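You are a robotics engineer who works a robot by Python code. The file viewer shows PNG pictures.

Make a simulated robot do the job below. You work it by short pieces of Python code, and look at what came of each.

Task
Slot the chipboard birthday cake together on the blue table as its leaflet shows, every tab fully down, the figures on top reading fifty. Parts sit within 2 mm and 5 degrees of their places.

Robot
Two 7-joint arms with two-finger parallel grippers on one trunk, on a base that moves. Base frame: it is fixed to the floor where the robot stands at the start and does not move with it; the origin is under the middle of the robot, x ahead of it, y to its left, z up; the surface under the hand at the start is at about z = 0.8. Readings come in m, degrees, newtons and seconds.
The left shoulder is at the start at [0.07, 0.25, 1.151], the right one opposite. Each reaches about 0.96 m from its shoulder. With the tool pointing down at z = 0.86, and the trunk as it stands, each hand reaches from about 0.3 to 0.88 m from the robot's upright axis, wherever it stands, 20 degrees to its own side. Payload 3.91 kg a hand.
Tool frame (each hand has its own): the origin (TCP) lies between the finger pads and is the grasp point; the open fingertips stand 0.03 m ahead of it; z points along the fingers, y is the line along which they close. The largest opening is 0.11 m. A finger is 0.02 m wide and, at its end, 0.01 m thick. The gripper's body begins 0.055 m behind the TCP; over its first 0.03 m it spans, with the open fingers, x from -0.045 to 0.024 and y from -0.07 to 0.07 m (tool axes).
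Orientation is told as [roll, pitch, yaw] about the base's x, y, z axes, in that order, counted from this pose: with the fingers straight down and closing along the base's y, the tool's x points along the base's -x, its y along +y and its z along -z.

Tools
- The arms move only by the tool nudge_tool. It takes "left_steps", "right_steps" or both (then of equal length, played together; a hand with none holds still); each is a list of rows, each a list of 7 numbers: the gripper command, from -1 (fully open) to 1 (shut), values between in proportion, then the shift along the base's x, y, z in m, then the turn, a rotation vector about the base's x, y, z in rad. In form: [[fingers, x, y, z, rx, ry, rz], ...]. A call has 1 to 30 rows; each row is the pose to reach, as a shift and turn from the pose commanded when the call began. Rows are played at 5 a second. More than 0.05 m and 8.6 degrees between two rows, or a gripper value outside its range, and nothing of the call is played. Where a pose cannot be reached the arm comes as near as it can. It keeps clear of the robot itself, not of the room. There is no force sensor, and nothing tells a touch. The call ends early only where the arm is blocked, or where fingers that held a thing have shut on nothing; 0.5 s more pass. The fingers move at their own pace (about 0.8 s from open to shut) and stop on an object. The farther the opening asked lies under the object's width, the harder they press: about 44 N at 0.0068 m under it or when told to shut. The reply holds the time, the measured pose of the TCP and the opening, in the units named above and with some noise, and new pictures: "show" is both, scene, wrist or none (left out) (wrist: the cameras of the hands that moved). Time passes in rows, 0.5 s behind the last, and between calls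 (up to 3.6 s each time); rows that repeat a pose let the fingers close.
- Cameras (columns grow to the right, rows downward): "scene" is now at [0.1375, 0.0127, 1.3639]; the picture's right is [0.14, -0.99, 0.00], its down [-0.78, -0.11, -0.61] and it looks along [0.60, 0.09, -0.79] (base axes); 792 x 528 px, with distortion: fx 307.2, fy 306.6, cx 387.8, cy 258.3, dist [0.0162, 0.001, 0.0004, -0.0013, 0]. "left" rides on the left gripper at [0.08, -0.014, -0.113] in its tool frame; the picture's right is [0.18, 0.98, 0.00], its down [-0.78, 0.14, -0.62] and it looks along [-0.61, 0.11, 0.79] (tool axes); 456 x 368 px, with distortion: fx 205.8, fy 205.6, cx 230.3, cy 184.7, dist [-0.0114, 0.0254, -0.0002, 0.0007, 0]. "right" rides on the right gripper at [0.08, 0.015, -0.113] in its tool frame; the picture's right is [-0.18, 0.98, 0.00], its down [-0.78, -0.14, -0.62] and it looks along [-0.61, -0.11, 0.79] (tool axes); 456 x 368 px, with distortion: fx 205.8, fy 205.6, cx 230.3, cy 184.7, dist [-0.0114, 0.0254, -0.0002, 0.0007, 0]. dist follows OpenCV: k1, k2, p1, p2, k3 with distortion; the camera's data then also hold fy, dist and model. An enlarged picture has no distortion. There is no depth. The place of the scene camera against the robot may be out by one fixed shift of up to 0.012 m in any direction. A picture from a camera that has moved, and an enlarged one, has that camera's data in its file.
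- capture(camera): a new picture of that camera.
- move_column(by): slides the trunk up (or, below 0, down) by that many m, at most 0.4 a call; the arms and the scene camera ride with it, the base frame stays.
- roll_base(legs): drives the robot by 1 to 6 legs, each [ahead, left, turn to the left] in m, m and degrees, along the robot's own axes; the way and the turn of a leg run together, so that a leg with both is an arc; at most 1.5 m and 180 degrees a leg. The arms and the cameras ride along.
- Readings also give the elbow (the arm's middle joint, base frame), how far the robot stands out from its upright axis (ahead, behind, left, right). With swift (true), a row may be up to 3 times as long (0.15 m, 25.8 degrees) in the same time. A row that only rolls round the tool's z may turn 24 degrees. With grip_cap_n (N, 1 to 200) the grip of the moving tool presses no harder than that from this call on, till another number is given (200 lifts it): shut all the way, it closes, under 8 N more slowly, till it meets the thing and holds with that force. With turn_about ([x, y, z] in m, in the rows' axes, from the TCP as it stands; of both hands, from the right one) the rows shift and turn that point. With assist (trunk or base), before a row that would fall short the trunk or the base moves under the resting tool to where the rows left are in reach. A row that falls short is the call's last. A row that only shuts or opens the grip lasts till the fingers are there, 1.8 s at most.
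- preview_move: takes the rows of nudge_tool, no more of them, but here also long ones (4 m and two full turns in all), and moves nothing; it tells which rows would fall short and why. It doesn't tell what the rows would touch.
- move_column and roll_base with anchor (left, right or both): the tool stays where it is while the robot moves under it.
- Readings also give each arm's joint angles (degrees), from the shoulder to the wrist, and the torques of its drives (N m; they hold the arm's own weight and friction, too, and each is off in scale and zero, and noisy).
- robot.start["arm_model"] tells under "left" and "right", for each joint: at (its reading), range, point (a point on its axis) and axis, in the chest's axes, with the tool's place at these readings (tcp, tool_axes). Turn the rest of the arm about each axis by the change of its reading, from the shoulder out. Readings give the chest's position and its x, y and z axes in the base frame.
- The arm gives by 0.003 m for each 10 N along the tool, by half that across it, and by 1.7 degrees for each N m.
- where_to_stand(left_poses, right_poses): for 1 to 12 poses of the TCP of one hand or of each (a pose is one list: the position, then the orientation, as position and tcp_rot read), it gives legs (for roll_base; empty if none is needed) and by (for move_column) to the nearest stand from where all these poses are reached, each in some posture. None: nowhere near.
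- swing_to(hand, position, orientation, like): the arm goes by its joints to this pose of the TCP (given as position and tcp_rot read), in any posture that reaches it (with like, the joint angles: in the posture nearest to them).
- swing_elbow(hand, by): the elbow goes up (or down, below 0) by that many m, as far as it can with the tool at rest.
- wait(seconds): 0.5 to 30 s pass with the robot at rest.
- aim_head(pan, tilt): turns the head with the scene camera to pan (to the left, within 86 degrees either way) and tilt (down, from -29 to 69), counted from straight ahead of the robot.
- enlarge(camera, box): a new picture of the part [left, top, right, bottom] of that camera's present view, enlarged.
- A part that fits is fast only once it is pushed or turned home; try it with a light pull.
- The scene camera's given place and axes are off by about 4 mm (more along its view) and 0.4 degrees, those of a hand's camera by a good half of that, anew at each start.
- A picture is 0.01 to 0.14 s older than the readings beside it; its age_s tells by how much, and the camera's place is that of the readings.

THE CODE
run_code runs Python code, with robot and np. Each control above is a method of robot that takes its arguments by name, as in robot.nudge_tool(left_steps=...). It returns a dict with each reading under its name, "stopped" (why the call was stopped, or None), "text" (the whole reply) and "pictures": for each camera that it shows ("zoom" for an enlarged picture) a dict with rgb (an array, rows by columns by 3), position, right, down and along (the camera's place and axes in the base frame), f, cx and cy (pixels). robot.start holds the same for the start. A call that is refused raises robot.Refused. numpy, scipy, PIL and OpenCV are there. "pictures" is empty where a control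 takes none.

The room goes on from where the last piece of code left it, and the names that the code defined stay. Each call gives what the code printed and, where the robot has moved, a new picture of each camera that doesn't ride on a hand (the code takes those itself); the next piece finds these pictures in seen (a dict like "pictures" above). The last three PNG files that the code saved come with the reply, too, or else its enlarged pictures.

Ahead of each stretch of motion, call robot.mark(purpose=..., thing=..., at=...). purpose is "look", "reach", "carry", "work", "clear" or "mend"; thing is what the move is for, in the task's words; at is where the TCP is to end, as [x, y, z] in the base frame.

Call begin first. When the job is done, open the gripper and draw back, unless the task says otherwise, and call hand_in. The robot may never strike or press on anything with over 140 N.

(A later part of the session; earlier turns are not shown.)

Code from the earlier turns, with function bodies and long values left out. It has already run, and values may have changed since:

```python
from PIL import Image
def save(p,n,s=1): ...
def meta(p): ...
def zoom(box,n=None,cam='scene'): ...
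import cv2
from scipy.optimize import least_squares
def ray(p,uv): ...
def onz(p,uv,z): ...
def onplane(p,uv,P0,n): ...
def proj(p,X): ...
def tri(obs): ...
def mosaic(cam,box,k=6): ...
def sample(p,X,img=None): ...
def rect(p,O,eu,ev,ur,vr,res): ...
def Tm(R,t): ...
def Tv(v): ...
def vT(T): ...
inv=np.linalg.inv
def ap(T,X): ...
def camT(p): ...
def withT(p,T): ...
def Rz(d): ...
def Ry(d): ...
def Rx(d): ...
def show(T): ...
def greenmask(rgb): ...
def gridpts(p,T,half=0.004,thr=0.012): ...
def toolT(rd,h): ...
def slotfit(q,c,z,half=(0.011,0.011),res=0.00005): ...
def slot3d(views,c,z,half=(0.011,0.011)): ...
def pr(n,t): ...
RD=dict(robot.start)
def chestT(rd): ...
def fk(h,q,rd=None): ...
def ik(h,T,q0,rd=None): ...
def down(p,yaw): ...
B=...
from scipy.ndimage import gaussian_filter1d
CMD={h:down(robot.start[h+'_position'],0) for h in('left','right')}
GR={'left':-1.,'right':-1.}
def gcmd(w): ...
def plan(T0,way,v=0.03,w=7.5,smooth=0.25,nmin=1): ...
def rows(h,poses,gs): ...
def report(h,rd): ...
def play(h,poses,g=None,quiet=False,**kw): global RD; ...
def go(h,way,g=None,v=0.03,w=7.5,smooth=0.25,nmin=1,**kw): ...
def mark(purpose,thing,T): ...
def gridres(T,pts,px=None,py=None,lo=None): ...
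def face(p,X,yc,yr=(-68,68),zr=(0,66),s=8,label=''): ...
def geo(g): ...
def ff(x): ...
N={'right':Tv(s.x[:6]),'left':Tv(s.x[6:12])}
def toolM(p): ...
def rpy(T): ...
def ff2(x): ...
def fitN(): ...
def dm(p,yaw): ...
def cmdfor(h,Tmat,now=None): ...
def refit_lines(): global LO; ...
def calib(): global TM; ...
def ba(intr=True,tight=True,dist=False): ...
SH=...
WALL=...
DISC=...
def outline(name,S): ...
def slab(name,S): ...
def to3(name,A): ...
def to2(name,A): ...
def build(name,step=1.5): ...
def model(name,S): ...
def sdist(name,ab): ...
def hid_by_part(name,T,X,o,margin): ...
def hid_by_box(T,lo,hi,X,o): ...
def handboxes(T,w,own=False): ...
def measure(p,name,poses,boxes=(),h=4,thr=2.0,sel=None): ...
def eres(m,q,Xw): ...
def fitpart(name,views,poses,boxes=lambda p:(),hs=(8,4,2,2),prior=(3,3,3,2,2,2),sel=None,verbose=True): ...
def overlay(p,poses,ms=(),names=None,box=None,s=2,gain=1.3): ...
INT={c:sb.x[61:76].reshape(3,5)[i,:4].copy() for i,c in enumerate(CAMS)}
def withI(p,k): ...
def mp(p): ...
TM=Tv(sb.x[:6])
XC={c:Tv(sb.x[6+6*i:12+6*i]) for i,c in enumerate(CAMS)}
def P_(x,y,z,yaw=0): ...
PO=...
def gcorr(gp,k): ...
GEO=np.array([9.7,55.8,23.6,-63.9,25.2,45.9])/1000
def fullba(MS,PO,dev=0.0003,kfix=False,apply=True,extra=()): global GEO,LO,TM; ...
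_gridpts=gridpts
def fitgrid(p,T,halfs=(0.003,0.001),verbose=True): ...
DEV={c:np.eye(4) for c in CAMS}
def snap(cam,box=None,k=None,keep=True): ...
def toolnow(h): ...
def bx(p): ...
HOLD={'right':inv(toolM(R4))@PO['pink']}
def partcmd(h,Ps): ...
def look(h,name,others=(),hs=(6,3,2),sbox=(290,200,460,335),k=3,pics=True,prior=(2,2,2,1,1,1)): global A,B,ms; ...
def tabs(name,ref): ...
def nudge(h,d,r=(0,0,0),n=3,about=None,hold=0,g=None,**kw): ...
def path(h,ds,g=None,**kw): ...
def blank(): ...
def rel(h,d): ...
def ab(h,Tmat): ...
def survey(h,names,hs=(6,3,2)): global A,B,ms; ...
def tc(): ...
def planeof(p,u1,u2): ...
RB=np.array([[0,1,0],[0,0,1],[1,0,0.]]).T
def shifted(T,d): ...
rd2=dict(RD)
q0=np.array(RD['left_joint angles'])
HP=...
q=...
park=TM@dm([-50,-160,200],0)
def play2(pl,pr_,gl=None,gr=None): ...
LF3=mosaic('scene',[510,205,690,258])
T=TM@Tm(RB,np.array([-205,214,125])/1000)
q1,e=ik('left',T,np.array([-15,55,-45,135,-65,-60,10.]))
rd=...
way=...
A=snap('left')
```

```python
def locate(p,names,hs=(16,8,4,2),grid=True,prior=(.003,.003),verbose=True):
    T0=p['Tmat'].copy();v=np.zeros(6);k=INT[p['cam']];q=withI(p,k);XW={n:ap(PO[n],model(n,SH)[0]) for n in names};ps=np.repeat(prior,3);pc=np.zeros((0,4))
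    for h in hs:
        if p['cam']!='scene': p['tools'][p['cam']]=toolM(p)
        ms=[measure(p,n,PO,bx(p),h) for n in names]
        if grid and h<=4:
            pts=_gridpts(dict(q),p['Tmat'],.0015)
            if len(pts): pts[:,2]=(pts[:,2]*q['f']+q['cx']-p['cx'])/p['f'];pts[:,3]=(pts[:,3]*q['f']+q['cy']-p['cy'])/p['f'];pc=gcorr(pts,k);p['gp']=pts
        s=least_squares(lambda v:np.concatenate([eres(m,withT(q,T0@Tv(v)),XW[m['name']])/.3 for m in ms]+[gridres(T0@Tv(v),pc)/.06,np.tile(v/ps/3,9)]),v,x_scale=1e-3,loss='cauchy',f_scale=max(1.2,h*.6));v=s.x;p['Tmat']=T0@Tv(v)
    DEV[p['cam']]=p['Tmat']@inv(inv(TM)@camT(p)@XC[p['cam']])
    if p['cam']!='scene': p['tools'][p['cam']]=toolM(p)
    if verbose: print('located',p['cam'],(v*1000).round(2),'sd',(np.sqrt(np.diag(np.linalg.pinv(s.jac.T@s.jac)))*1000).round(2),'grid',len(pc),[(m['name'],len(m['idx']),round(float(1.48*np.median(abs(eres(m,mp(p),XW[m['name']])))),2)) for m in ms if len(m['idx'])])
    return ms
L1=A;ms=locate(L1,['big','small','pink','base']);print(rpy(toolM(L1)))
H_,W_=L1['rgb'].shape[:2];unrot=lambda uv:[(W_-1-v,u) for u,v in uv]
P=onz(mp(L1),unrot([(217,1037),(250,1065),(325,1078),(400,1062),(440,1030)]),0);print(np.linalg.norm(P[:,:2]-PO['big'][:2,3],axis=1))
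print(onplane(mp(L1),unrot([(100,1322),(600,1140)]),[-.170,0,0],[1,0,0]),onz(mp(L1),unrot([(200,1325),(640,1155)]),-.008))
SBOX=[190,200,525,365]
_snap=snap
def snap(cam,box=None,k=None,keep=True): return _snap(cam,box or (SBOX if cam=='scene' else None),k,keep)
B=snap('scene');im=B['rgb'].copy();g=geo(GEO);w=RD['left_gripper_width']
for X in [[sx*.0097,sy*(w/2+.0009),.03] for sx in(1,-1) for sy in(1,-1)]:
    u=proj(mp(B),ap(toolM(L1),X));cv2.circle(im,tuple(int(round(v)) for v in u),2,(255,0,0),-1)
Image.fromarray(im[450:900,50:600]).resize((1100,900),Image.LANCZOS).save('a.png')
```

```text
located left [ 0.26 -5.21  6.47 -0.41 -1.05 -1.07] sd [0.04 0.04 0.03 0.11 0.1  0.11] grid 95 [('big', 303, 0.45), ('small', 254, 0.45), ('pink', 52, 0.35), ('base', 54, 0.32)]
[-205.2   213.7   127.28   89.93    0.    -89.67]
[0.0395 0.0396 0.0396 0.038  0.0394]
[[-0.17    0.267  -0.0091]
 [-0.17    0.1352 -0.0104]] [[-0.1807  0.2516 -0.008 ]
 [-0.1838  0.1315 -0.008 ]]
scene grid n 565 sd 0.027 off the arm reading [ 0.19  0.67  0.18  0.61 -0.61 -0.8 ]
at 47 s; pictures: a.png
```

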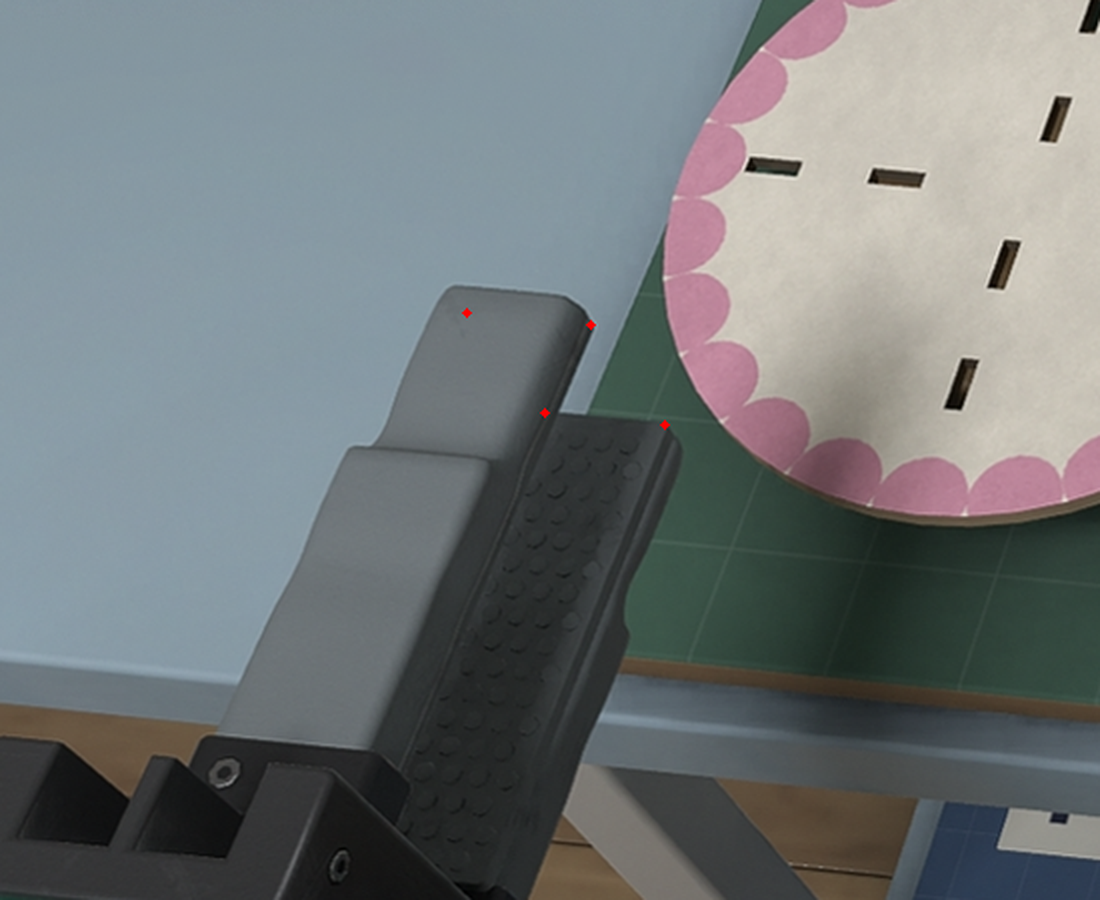

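```python
def tcmd(h,pts):
    now=toolnow(h)[:3,3]*1000;return [rel(h,np.array(p)-now) for p in pts]
way=tcmd('left',[[-203,214,32.3],[-158,214,32.3]])
ps=plan(CMD['left'],way,v=[.025,.015],smooth=.2);n=len(ps)
play('left',ps,np.interp(np.arange(n),[0,3],[gcmd(.026),gcmd(.018)]))
def snapL(names,hs=(12,6,3,2),box=(120,20,340,232),k=4):
    p=mosaic('left',box,k);p['rd']={k2:v for k2,v in RD.items() if k2 not in('pictures','arm_model')};p['cmd']={h:CMD[h].copy() for h in CMD}
    p['Tmat']=DEV['left']@inv(TM)@camT(p)@XC['left'];p['tools']={h:toolnow(h) for h in CMD}
    p['ms']=locate(p,names,hs,grid=False,prior=(.002,.001));print('   left tool',rpy(toolM(p)),'true-cmd',(rpy(toolM(p))-rpy(inv(TM)@CMD['left'])).round(2));return p
L2=mosaic('left',(120,20,340,232),4);L2['Tmat']=DEV['left']@inv(TM)@camT(L2)@XC['left'];print(rpy(toolM(L2)))
im=L2['rgb'].copy()
for n in('big','small'):
    for u in proj(mp(L2),ap(PO[n],model(n,SH)[0][model(n,SH)[2]==0])): cv2.circle(im,tuple(int(round(v)) for v in u),1,(255,0,0),-1)
Image.fromarray(np.rot90(im)).save('a.png')
```

```text
t 49.6 left pos [0.3919, 0.302, 0.844] rot [90.0, -0.2, -87.8] w 0.0183 | meas-cmd mm [0.3 1.  0.6] | stopped None
   q [-18.2, 55.3, -44.9, 122.0, -81.8, -61.3, 25.1] tq [2.53, 14.46, 3.74, 10.59, -0.45, -0.24, 0.0]
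[-155.8   214.19   31.68   89.95   -0.12  -89.98]
at 50 s; pictures: scene, a.png
```

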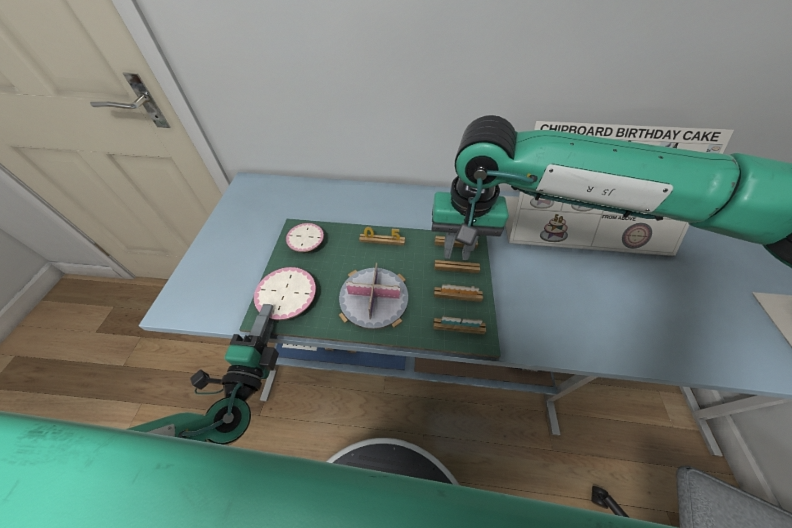

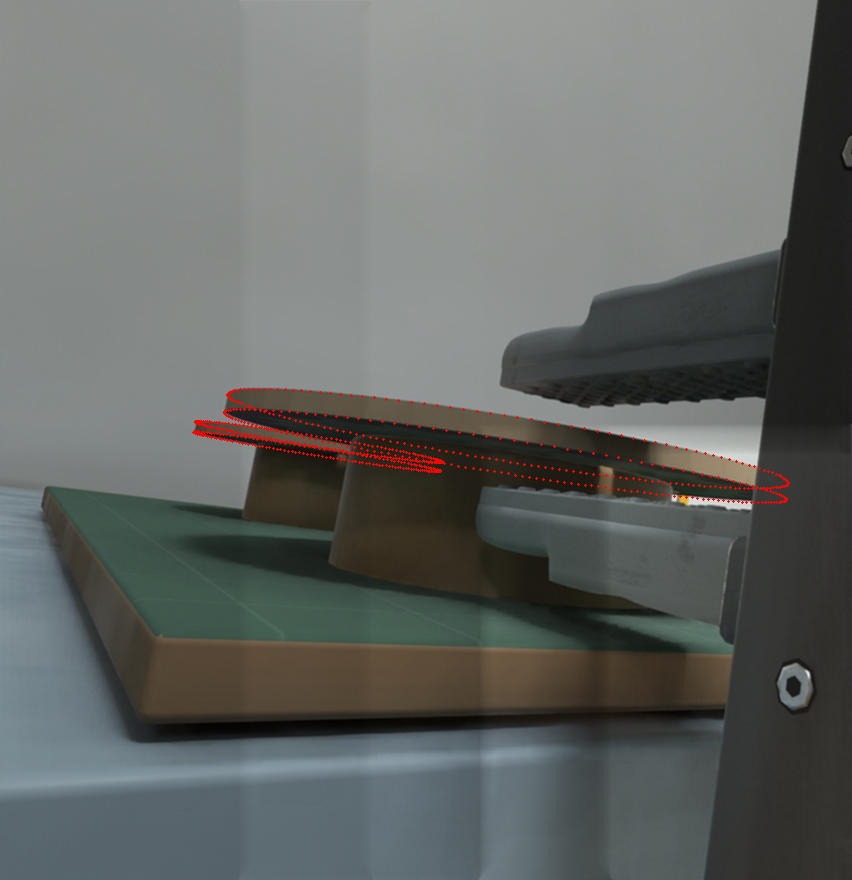

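```python
def measure(p,name,poses,boxes=(),h=4,thr=2.0,sel=None):
    q=mp(p);T=poses[name];X,Tn,K,side=model(name,SH);Xw=ap(T,X);o=q['position']
    O=to2(name,ap(inv(T),o));A=to2(name,X);t2=to2(name,Tn);D=O-A;D/=np.linalg.norm(D,axis=1,keepdims=True)
    fv=D[:,2]*side>0;sv=(D[:,0]*t2[:,1]-D[:,1]*t2[:,0])>0
    ok=np.where(K<0,(D[:,2]*side>0.18)&(sdist(name,A[:,:2]*1000/SH['k'])>.9),fv|sv)&((Xw-o)@q['along']>.02)
    if name in DISC: ok&=np.where(D[:,2]>.3,side>0,(K==0)&(sv|(D[:,2]*side>.12)))
    u=proj(q,Xw);tu=proj(q,ap(T,X+Tn*1e-4))-u;tu/=np.linalg.norm(tu,axis=1,keepdims=True);nu=np.c_[-tu[:,1],tu[:,0]]
    gap=abs(((np.roll(u,len(u)//2,0)-u)*nu).sum(1));ok&=~((K>=0)&sv&(gap<3.5))|((name in DISC)&(K>0))
    H,W=p['rgb'].shape[:2];ok&=(u[:,0]>h+14)&(u[:,0]<W-h-14)&(u[:,1]>h+14)&(u[:,1]<H-h-14)
    for n2,T2 in poses.items():
        if n2==name: ok&=~hid_by_part(n2,T2,Xw,o,-.25)
        else: ok&=~hid_by_part(n2,T2,Xw+(o-Xw)/np.linalg.norm(o-Xw,axis=1,keepdims=True)*(.0004 if n2 in DISC else 0),o,1.8 if n2 in DISC else .6)
    for B in boxes: ok&=~hid_by_box(*B,Xw,o)
    if sel is not None: ok&=sel(X*1000,K,side)
    idx=np.where(ok)[0]
    if len(idx)==0: return dict(p=p,name=name,idx=idx,u=np.zeros((0,2)),n=np.zeros((0,2)))
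    s=np.arange(-h-3,h+3.01,.25);tl=np.arange(-1.5,1.6,1.)
    U=(u[idx,None,None]+s[None,:,None,None]*nu[idx,None,None]+tl[None,None,:,None]*tu[idx,None,None]).astype(np.float32).reshape(len(idx),-1,2)
    pr_=cv2.remap(p['rgb'].astype(np.float32),U[...,0],U[...,1],cv2.INTER_LINEAR).reshape(len(idx),len(s),len(tl),3).mean(2)
    g=np.linalg.norm(gaussian_filter1d(pr_,3,axis=1,order=1),axis=2)*4
    pk=np.zeros_like(g,bool);pk[:,1:-1]=(g[:,1:-1]>g[:,:-2])&(g[:,1:-1]>=g[:,2:]);pk&=(abs(s)<=h)&(g>thr)
    sc=np.where(pk,np.sqrt(g)*np.exp(-.5*(s/(.7*h))**2),0);k=sc.argmax(1).clip(1,len(s)-2);r=np.arange(len(idx));good=sc.max(1)>0
    off=s[k]+.125*(g[r,k-1]-g[r,k+1])/np.minimum(g[r,k-1]-2*g[r,k]+g[r,k+1],-1e-9)
    return dict(p=p,name=name,idx=idx[good],u=(u[idx]+off[:,None]*nu[idx])[good],n=nu[idx][good])
L2=snapL(['big'],hs=(6,3,2));dz=32.0-toolM(L2)[2,3]*1000;print(dz)
if abs(dz)<.8:
    play('left',[CMD['left']],[1])
    B=snap('scene');fitpart('big',[B],PO,bx,hs=(4,2,2),prior=(1,1,.3,.5,.5,.5));L3=snapL(['big'],hs=(6,3,2));HOLD['left']=inv(toolM(L3))@PO['big'];print(HOLD['left'])
    Image.fromarray(np.rot90(L3['rgb'])).save('a.png')
```

```text
located left [-0.03  0.48 -0.73  0.16 -0.59 -0.89] sd [0.14 0.66 1.2  0.99 0.87 0.65] grid 0 [('big', 55, 0.08)]
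   left tool [-156.66  214.27   31.54   89.89   -0.14  -89.98] true-cmd [ 1.14 -0.03  1.52 -0.11 -0.14  0.02]
0.45807239320612325
t 50.2 left pos [0.392, 0.3013, 0.8442] rot [90.0, -0.2, -87.8] w 0.0029 | meas-cmd mm [0.4 0.3 0.8] | stopped None
   q [-18.2, 55.3, -44.9, 122.0, -81.7, -61.3, 25.0] tq [1.17, 13.62, 2.88, 9.19, -0.33, -0.22, 0.01]
scene grid n 561 sd 0.026 off the arm reading [ 0.24  0.68  0.25  0.6  -0.61 -0.78]
big [-84.52 194.33  34.07  -0.12  -0.14   0.04] sd [0.08 0.06 0.14 0.03 0.03 0.03] [('scene', 275, 0.11)]
located left [-0.    0.01  0.23 -0.01 -0.08  0.16] sd [0.17 0.88 1.65 0.99 0.94 0.66] grid 0 [('big', 37, 0.09)]
   left tool [-156.29  213.74   32.06   89.92   -0.17  -89.97] true-cmd [ 1.51 -0.56  2.04 -0.08 -0.17  0.03]
[[ 0.0002  1.     -0.0009 -0.0195]
 [ 0.0037  0.0009  1.      0.002 ]
 [ 1.     -0.0002 -0.0037  0.0718]
 [ 0.      0.      0.      1.    ]]
at 50 s; pictures: scene, a.png
```

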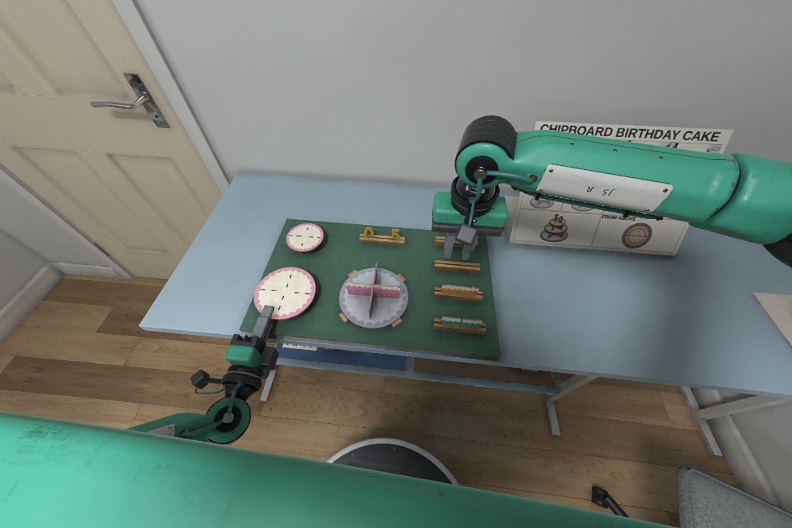

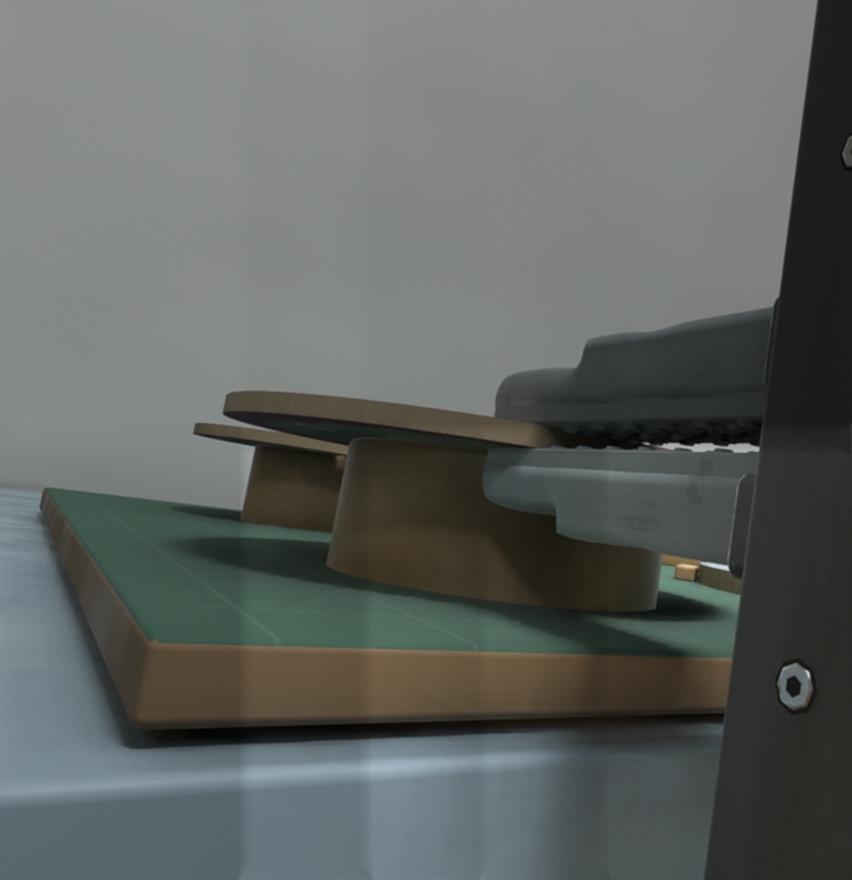

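```python
def D_(x,y,z,tilt=0,yaw=0): return Tm(Rz(yaw)@Ry(tilt),np.array([x,y,z])/1000)
way=partcmd('left',[D_(-84.5,194.3,76),D_(-59.55,-.6,88,-2),D_(-59.55,-.6,69,-2)])
mark('carry','large disc',partcmd('left',[D_(-59.55,-1.2,60)])[0])
go('left',way,v=[.02,.028,.012])
def toptabs(disc,walls):
    out=[]
    for n in walls:
        i,ty,tw,by,bw,top=WALL[n];Hh=SH['H%d'%i]+SH['tt']
        Y=ap(inv(PO[disc])@PO[n],np.array([[0,ty,Hh],[0,-ty,Hh]])/1000)*1000
        for y in Y:
            t=np.array([0,np.sign(y[1])*ty,-4]) if top else np.array([np.sign(y[0])*ty,0,-4])
            lab=('left' if y[1]>0 else 'right') if top else ('far' if y[0]>0 else 'near');out.append(t-y);print('   slot off %s %s tab (x,y,gap)'%(n,lab),(t-y).round(2))
    return np.array(out)
def lookD(disc,walls,rbox=(250,0,456,190),hs=(8,4,2),left=True):
    global A,B,Lc,ms
    PO[disc]=toolnow('left')@HOLD['left'];A=snap('right',rbox,5);B=snap('scene')
    ms=fitpart(disc,[A,B],PO,bx,hs=hs,prior=(2,2,2,.7,.7,.7))
    for n in walls: ms+=fitpart(n,[A,B],PO,bx,hs=(3,2),prior=(.5,.5,.05,.1,.1,.2))
    toptabs(disc,[w for w in walls if w in WALL])
    T=PO[disc]@inv(HOLD['left']);print('   true-cmd',(rpy(T)-rpy(inv(TM)@CMD['left'])).round(2))
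    p=robot.capture(camera='left')['pictures']['left'];T0=inv(TM)@camT(p)@XC['left']@inv(N['left']);DEV['left']=T@inv(T0)
    for p,fn,s in((A,'a.png',1.5),(B,'b.png',2.5)):
        U=proj(mp(p),ap(PO[disc],model(disc,SH)[0]));Image.fromarray(overlay(p,PO,[],names=[disc],box=[*(U.min(0)-90),*(U.max(0)+130)],s=s,gain=1.1)).save(fn)
    if left: Lc=mosaic('left',(130,70,270,215),6);Image.fromarray(np.rot90(Lc['rgb'])).save('c.png')
lookD('big',['pink','purple','base'])
```

```text
t 54.0 left pos [0.4231, 0.1068, 0.8756] rot [91.9, 0.2, -87.8] w 0.0027 | meas-cmd mm [-1.2 -0.4 -0.4] | stopped None
   q [-6.3, 27.1, -55.2, 119.5, -80.9, -61.7, -2.9] tq [5.01, 2.85, 1.98, 12.96, -0.69, 0.0, -0.02]
right grid n 235 sd 0.034 off the arm reading [-0.29  1.14  1.    1.52  1.71  0.17]
scene grid n 588 sd 0.027 off the arm reading [ 0.27  0.67  0.29  0.54 -0.64 -0.75]
big [-60.08  -1.04  67.75   0.3   -1.85   0.04] sd [0.01 0.01 0.02 0.02 0.02 0.01] [('right', 267, 0.16), ('scene', 260, 0.11)]
pink [-59.62  -1.03   8.04   0.06   0.06   0.08] sd [0.17 0.07 0.05 0.09 0.08 0.18] [('right', 42, 0.08), ('scene', 0, 0)]
purple [-59.55  -1.32   8.09  -0.06   0.17  90.1 ] sd [0.18 0.23 0.05 0.1  0.08 0.18] [('right', 0, 0), ('scene', 58, 0.17)]
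base [-59.61  -1.17   8.    -0.05   0.1   -0.28] sd [0.03 0.02 0.05 0.06 0.06 0.19] [('right', 58, 0.29), ('scene', 68, 0.18)]
   slot off pink left tab (x,y,gap) [-0.22  0.08  4.14]
   slot off pink right tab (x,y,gap) [-0.29  0.08  3.73]
   slot off purple near tab (x,y,gap) [-0.37  0.23  2.52]
   slot off purple far tab (x,y,gap) [-0.32  0.15  5.26]
   true-cmd [ 0.94 -1.04  1.09 -0.23  0.12  0.07]
at 54 s; pictures: scene, a.png, b.png, c.png
```

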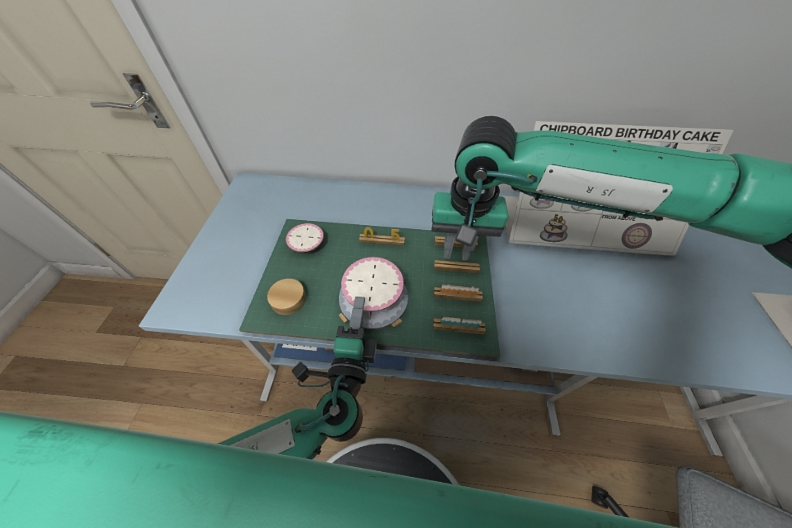

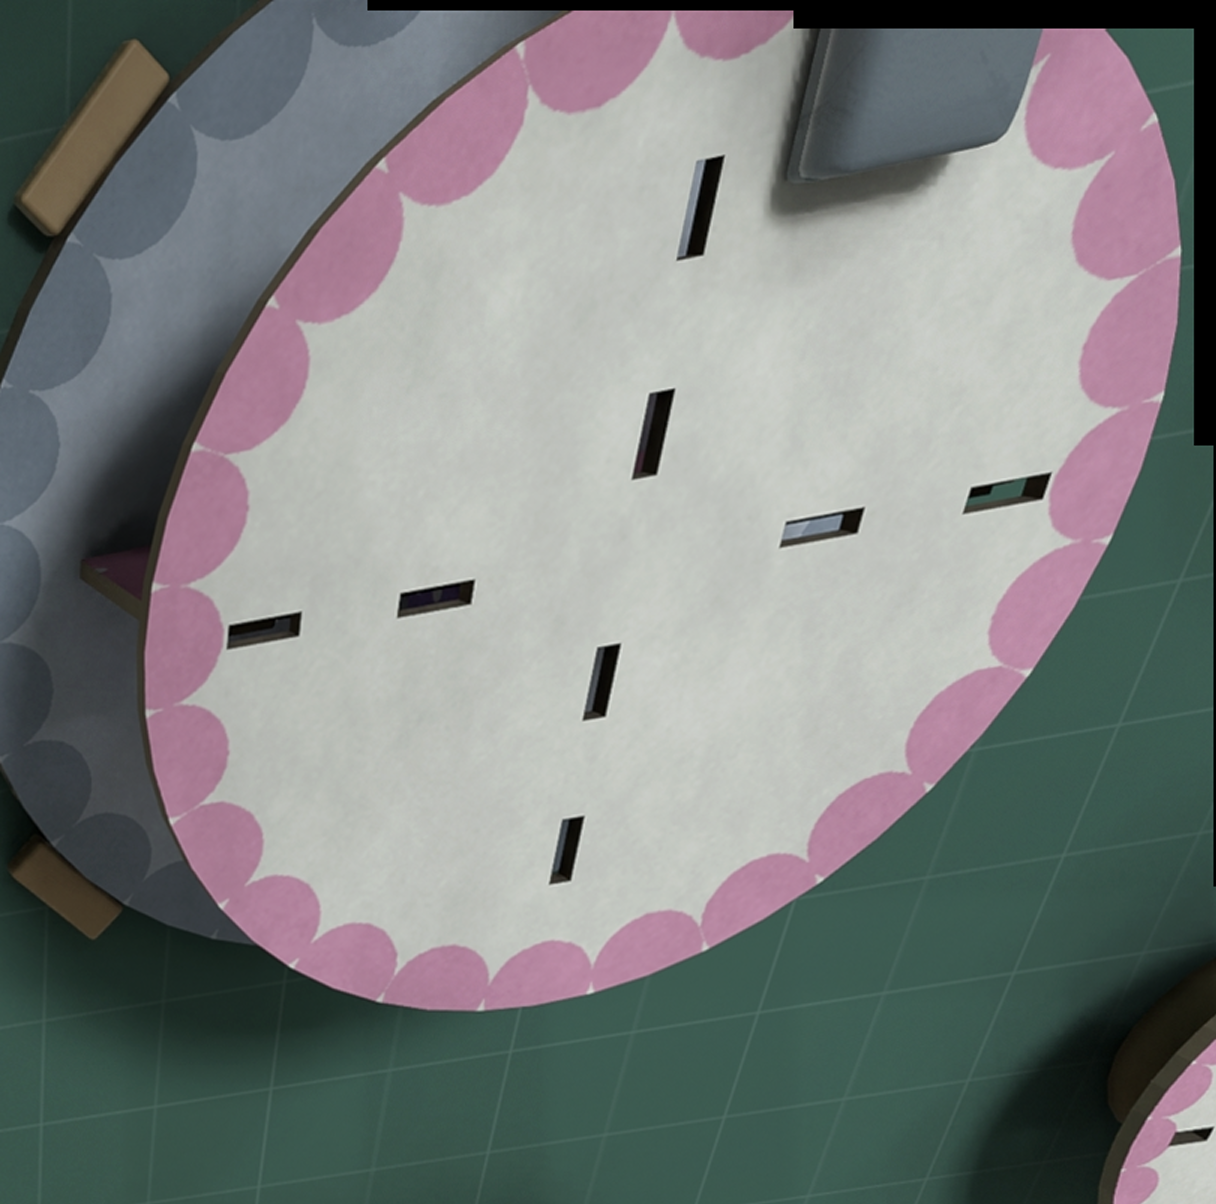

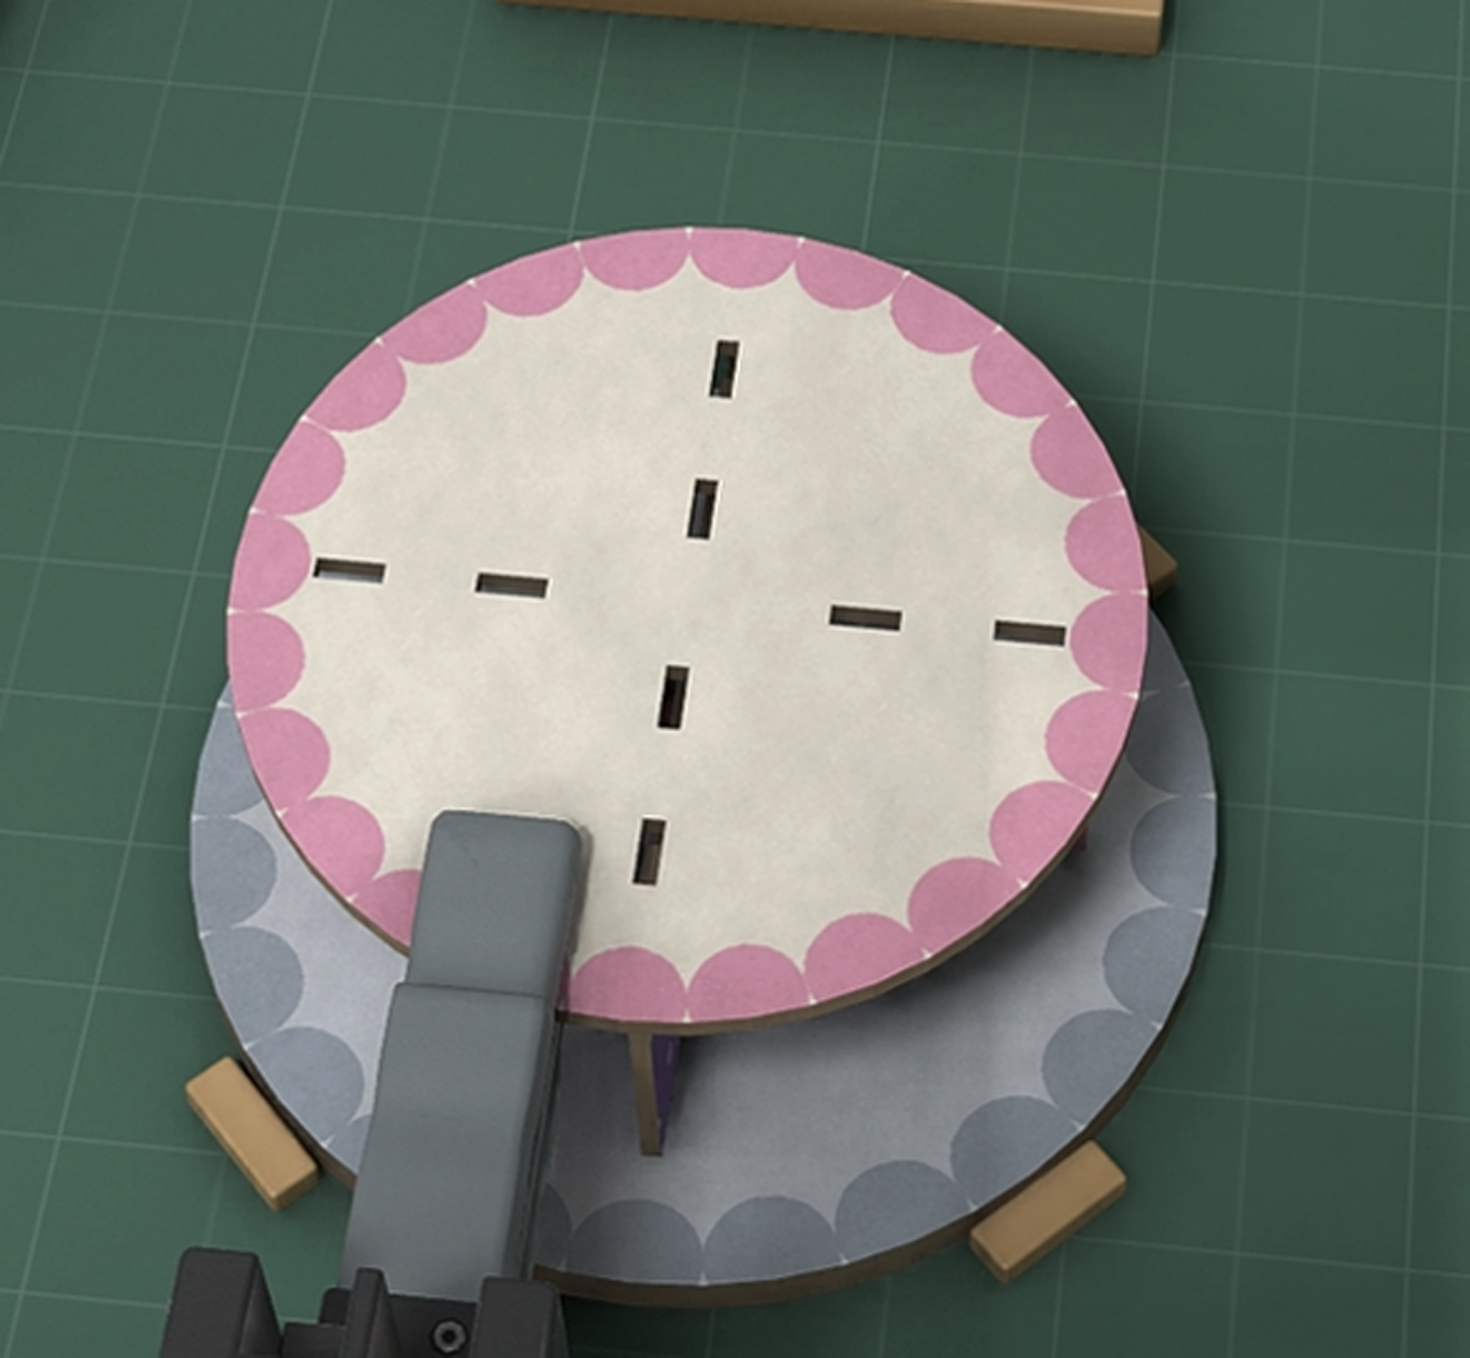

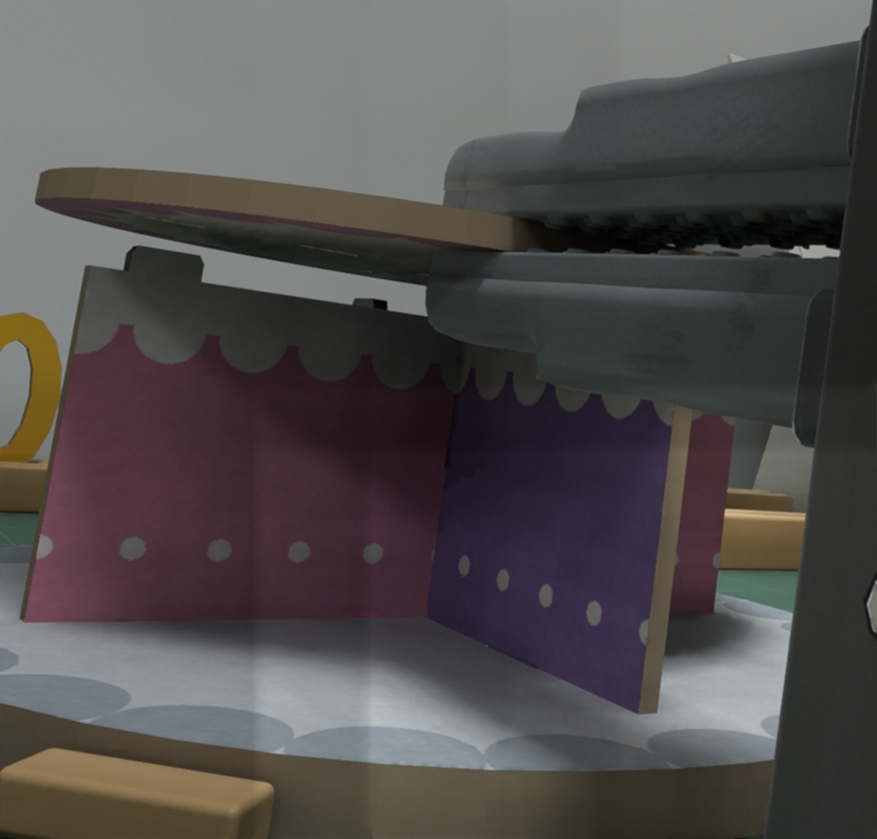

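```python
mark('work','large disc',partcmd('left',[D_(-59.55,-1.2,60)])[0])
path('left',[(.2,-.1,-1.2),(.3,-.2,-2.6),(.3,-.2,-3.9)])
def quietD(*a,**k):
    lookD(*a,left=False,**k)
    import os
    for f in('a.png','b.png'): os.remove(f)
    blank()
quietD('big',['pink','purple','base'])
```

```text
t 54.7 left pos [0.4231, 0.1077, 0.8735] rot [91.9, 0.3, -87.8] w 0.0027 | meas-cmd mm [-1.5  0.7  1.4] | stopped None
   q [-6.4, 27.0, -55.3, 119.1, -81.2, -61.7, -2.4] tq [4.99, 3.29, 1.75, 12.63, -0.58, 0.01, -0.01]
right grid n 239 sd 0.034 off the arm reading [-0.38  1.15  1.    1.53  1.71  0.13]
scene grid n 590 sd 0.028 off the arm reading [ 0.37  0.68  0.28  0.58 -0.67 -0.71]
big [-60.25  -1.05  64.85   0.32  -1.85   0.05] sd [0.01 0.01 0.02 0.02 0.02 0.01] [('right', 267, 0.15), ('scene', 260, 0.11)]
pink [-59.64  -1.05   8.04   0.06   0.06   0.08] sd [0.18 0.07 0.05 0.09 0.09 0.18] [('right', 38, 0.1), ('scene', 0, 0)]
purple [-59.62  -1.31   8.09  -0.05   0.16  90.12] sd [0.17 0.23 0.05 0.1  0.08 0.18] [('right', 0, 0), ('scene', 53, 0.18)]
base [-59.62  -1.17   8.    -0.09   0.12  -0.38] sd [0.03 0.02 0.05 0.06 0.05 0.2 ] [('right', 58, 0.29), ('scene', 69, 0.18)]
   slot off pink left tab (x,y,gap) [-0.47  0.08  1.27]
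   slot off pink right tab (x,y,gap) [-0.54  0.08  0.83]
   slot off purple near tab (x,y,gap) [-0.56  0.21 -0.36]
   slot off purple far tab (x,y,gap) [-0.51  0.12  2.38]
   true-cmd [ 0.47 -0.86  2.1  -0.23  0.14  0.08]
at 55 s; pictures: scene, a.png
```

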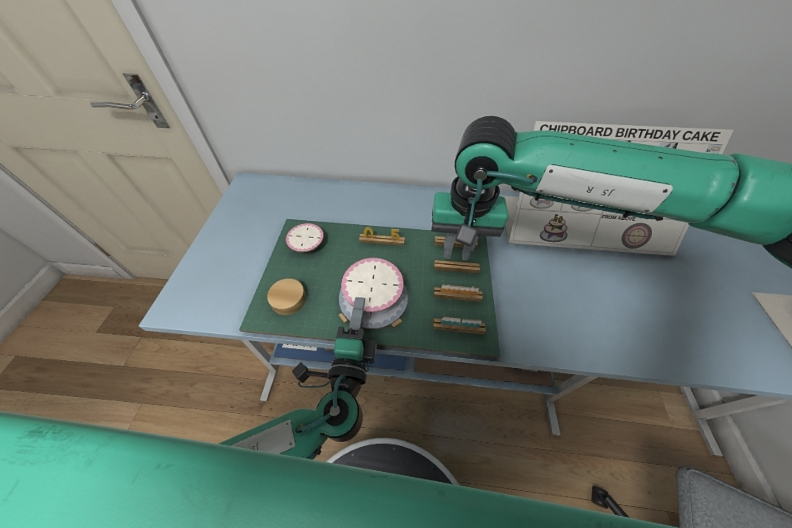

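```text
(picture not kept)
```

```python
path('left',[(.3,0,-.6),(.45,0,-1.3),(.45,0,-2.0)])
quietD('big',['pink','purple','base'])
```

```text
t 55.8 left pos [0.4248, 0.1061, 0.8705] rot [91.9, 0.2, -87.8] w 0.0027 | meas-cmd mm [-0.3 -1.   0.4] | stopped None
   q [-6.3, 27.0, -55.3, 118.6, -81.4, -61.6, -2.0] tq [4.31, 2.23, 1.82, 12.39, -0.72, -0.07, 0.01]
right grid n 240 sd 0.035 off the arm reading [-0.36  1.14  0.98  1.47  1.69  0.09]
scene grid n 591 sd 0.028 off the arm reading [ 0.25  0.67  0.27  0.55 -0.63 -0.75]
big [-59.53  -1.23  62.31   0.27  -1.86   0.03] sd [0.01 0.01 0.02 0.02 0.02 0.01] [('right', 268, 0.16), ('scene', 261, 0.11)]
pink [-59.64  -1.3    8.04   0.05   0.04   0.09] sd [0.18 0.07 0.05 0.09 0.09 0.18] [('right', 35, 0.11), ('scene', 0, 0)]
purple [-59.47  -1.34   8.09  -0.05   0.16  90.24] sd [0.19 0.27 0.05 0.1  0.08 0.18] [('right', 0, 0), ('scene', 50, 0.14)]
base [-59.63  -1.17   8.    -0.09   0.14  -0.49] sd [0.03 0.02 0.05 0.05 0.05 0.2 ] [('right', 58, 0.26), ('scene', 70, 0.18)]
   slot off pink left tab (x,y,gap) [ 0.22  0.13 -1.34]
   slot off pink right tab (x,y,gap) [ 0.11  0.13 -1.7 ]
   slot off purple near tab (x,y,gap) [-0.06  0.16 -2.94]
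   slot off purple far tab (x,y,gap) [-0.02 -0.14 -0.17]
   true-cmd [ 0.75 -1.01  1.52 -0.21  0.09  0.06]
at 56 s; pictures: scene, a.png
```

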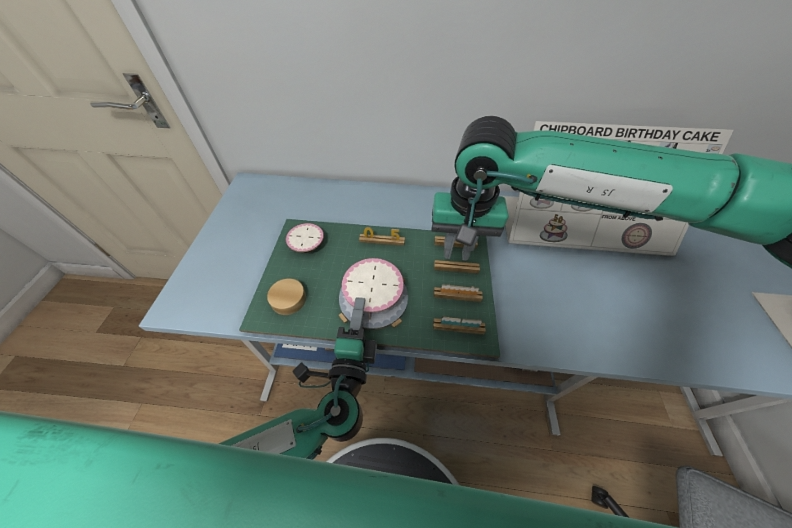

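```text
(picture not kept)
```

```python
nudge('left',[0,0,-1.3],[0,2.1,0],n=4,about=[-.1195,-.0013,.056])
lookD('big',['pink','purple','base'])
```

```text
t 56.9 left pos [0.4245, 0.1066, 0.8706] rot [89.9, -0.1, -87.8] w 0.0027 | meas-cmd mm [-0.7 -0.5  1.4] | stopped None
   q [-6.6, 26.9, -54.8, 119.7, -78.7, -61.4, -3.9] tq [3.11, 4.36, 1.95, 10.89, -0.4, -0.17, 0.07]
right grid n 242 sd 0.037 off the arm reading [-0.29  1.13  1.04  1.5   1.67  0.06]
scene grid n 596 sd 0.027 off the arm reading [ 0.21  0.62  0.25  0.6  -0.61 -0.75]
big [-59.71  -0.7   60.01  -0.06   0.04  -0.02] sd [0.01 0.01 0.02 0.02 0.02 0.02] [('right', 242, 0.19), ('scene', 233, 0.15)]
pink [-59.76  -0.89   8.07   0.04   0.09   0.18] sd [0.04 0.06 0.05 0.08 0.05 0.04] [('right', 53, 0.24), ('scene', 20, 0.75)]
purple [-59.37  -1.18   8.12  -0.4    0.42  90.28] sd [0.07 0.23 0.05 0.08 0.08 0.04] [('right', 20, 0.63), ('scene', 69, 0.25)]
base [-59.63  -1.17   8.    -0.1    0.14  -0.6 ] sd [0.03 0.02 0.05 0.06 0.05 0.2 ] [('right', 59, 0.27), ('scene', 69, 0.17)]
   slot off pink left tab (x,y,gap) [ 0.15  0.23 -3.93]
   slot off pink right tab (x,y,gap) [-0.21  0.23 -3.75]
   slot off purple near tab (x,y,gap) [-0.35  0.22 -3.87]
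   slot off purple far tab (x,y,gap) [-0.35 -0.22 -3.9 ]
   true-cmd [ 0.4  -0.44  2.35 -0.01 -0.23  0.  ]
at 57 s; pictures: scene, a.png, b.png, c.png
```

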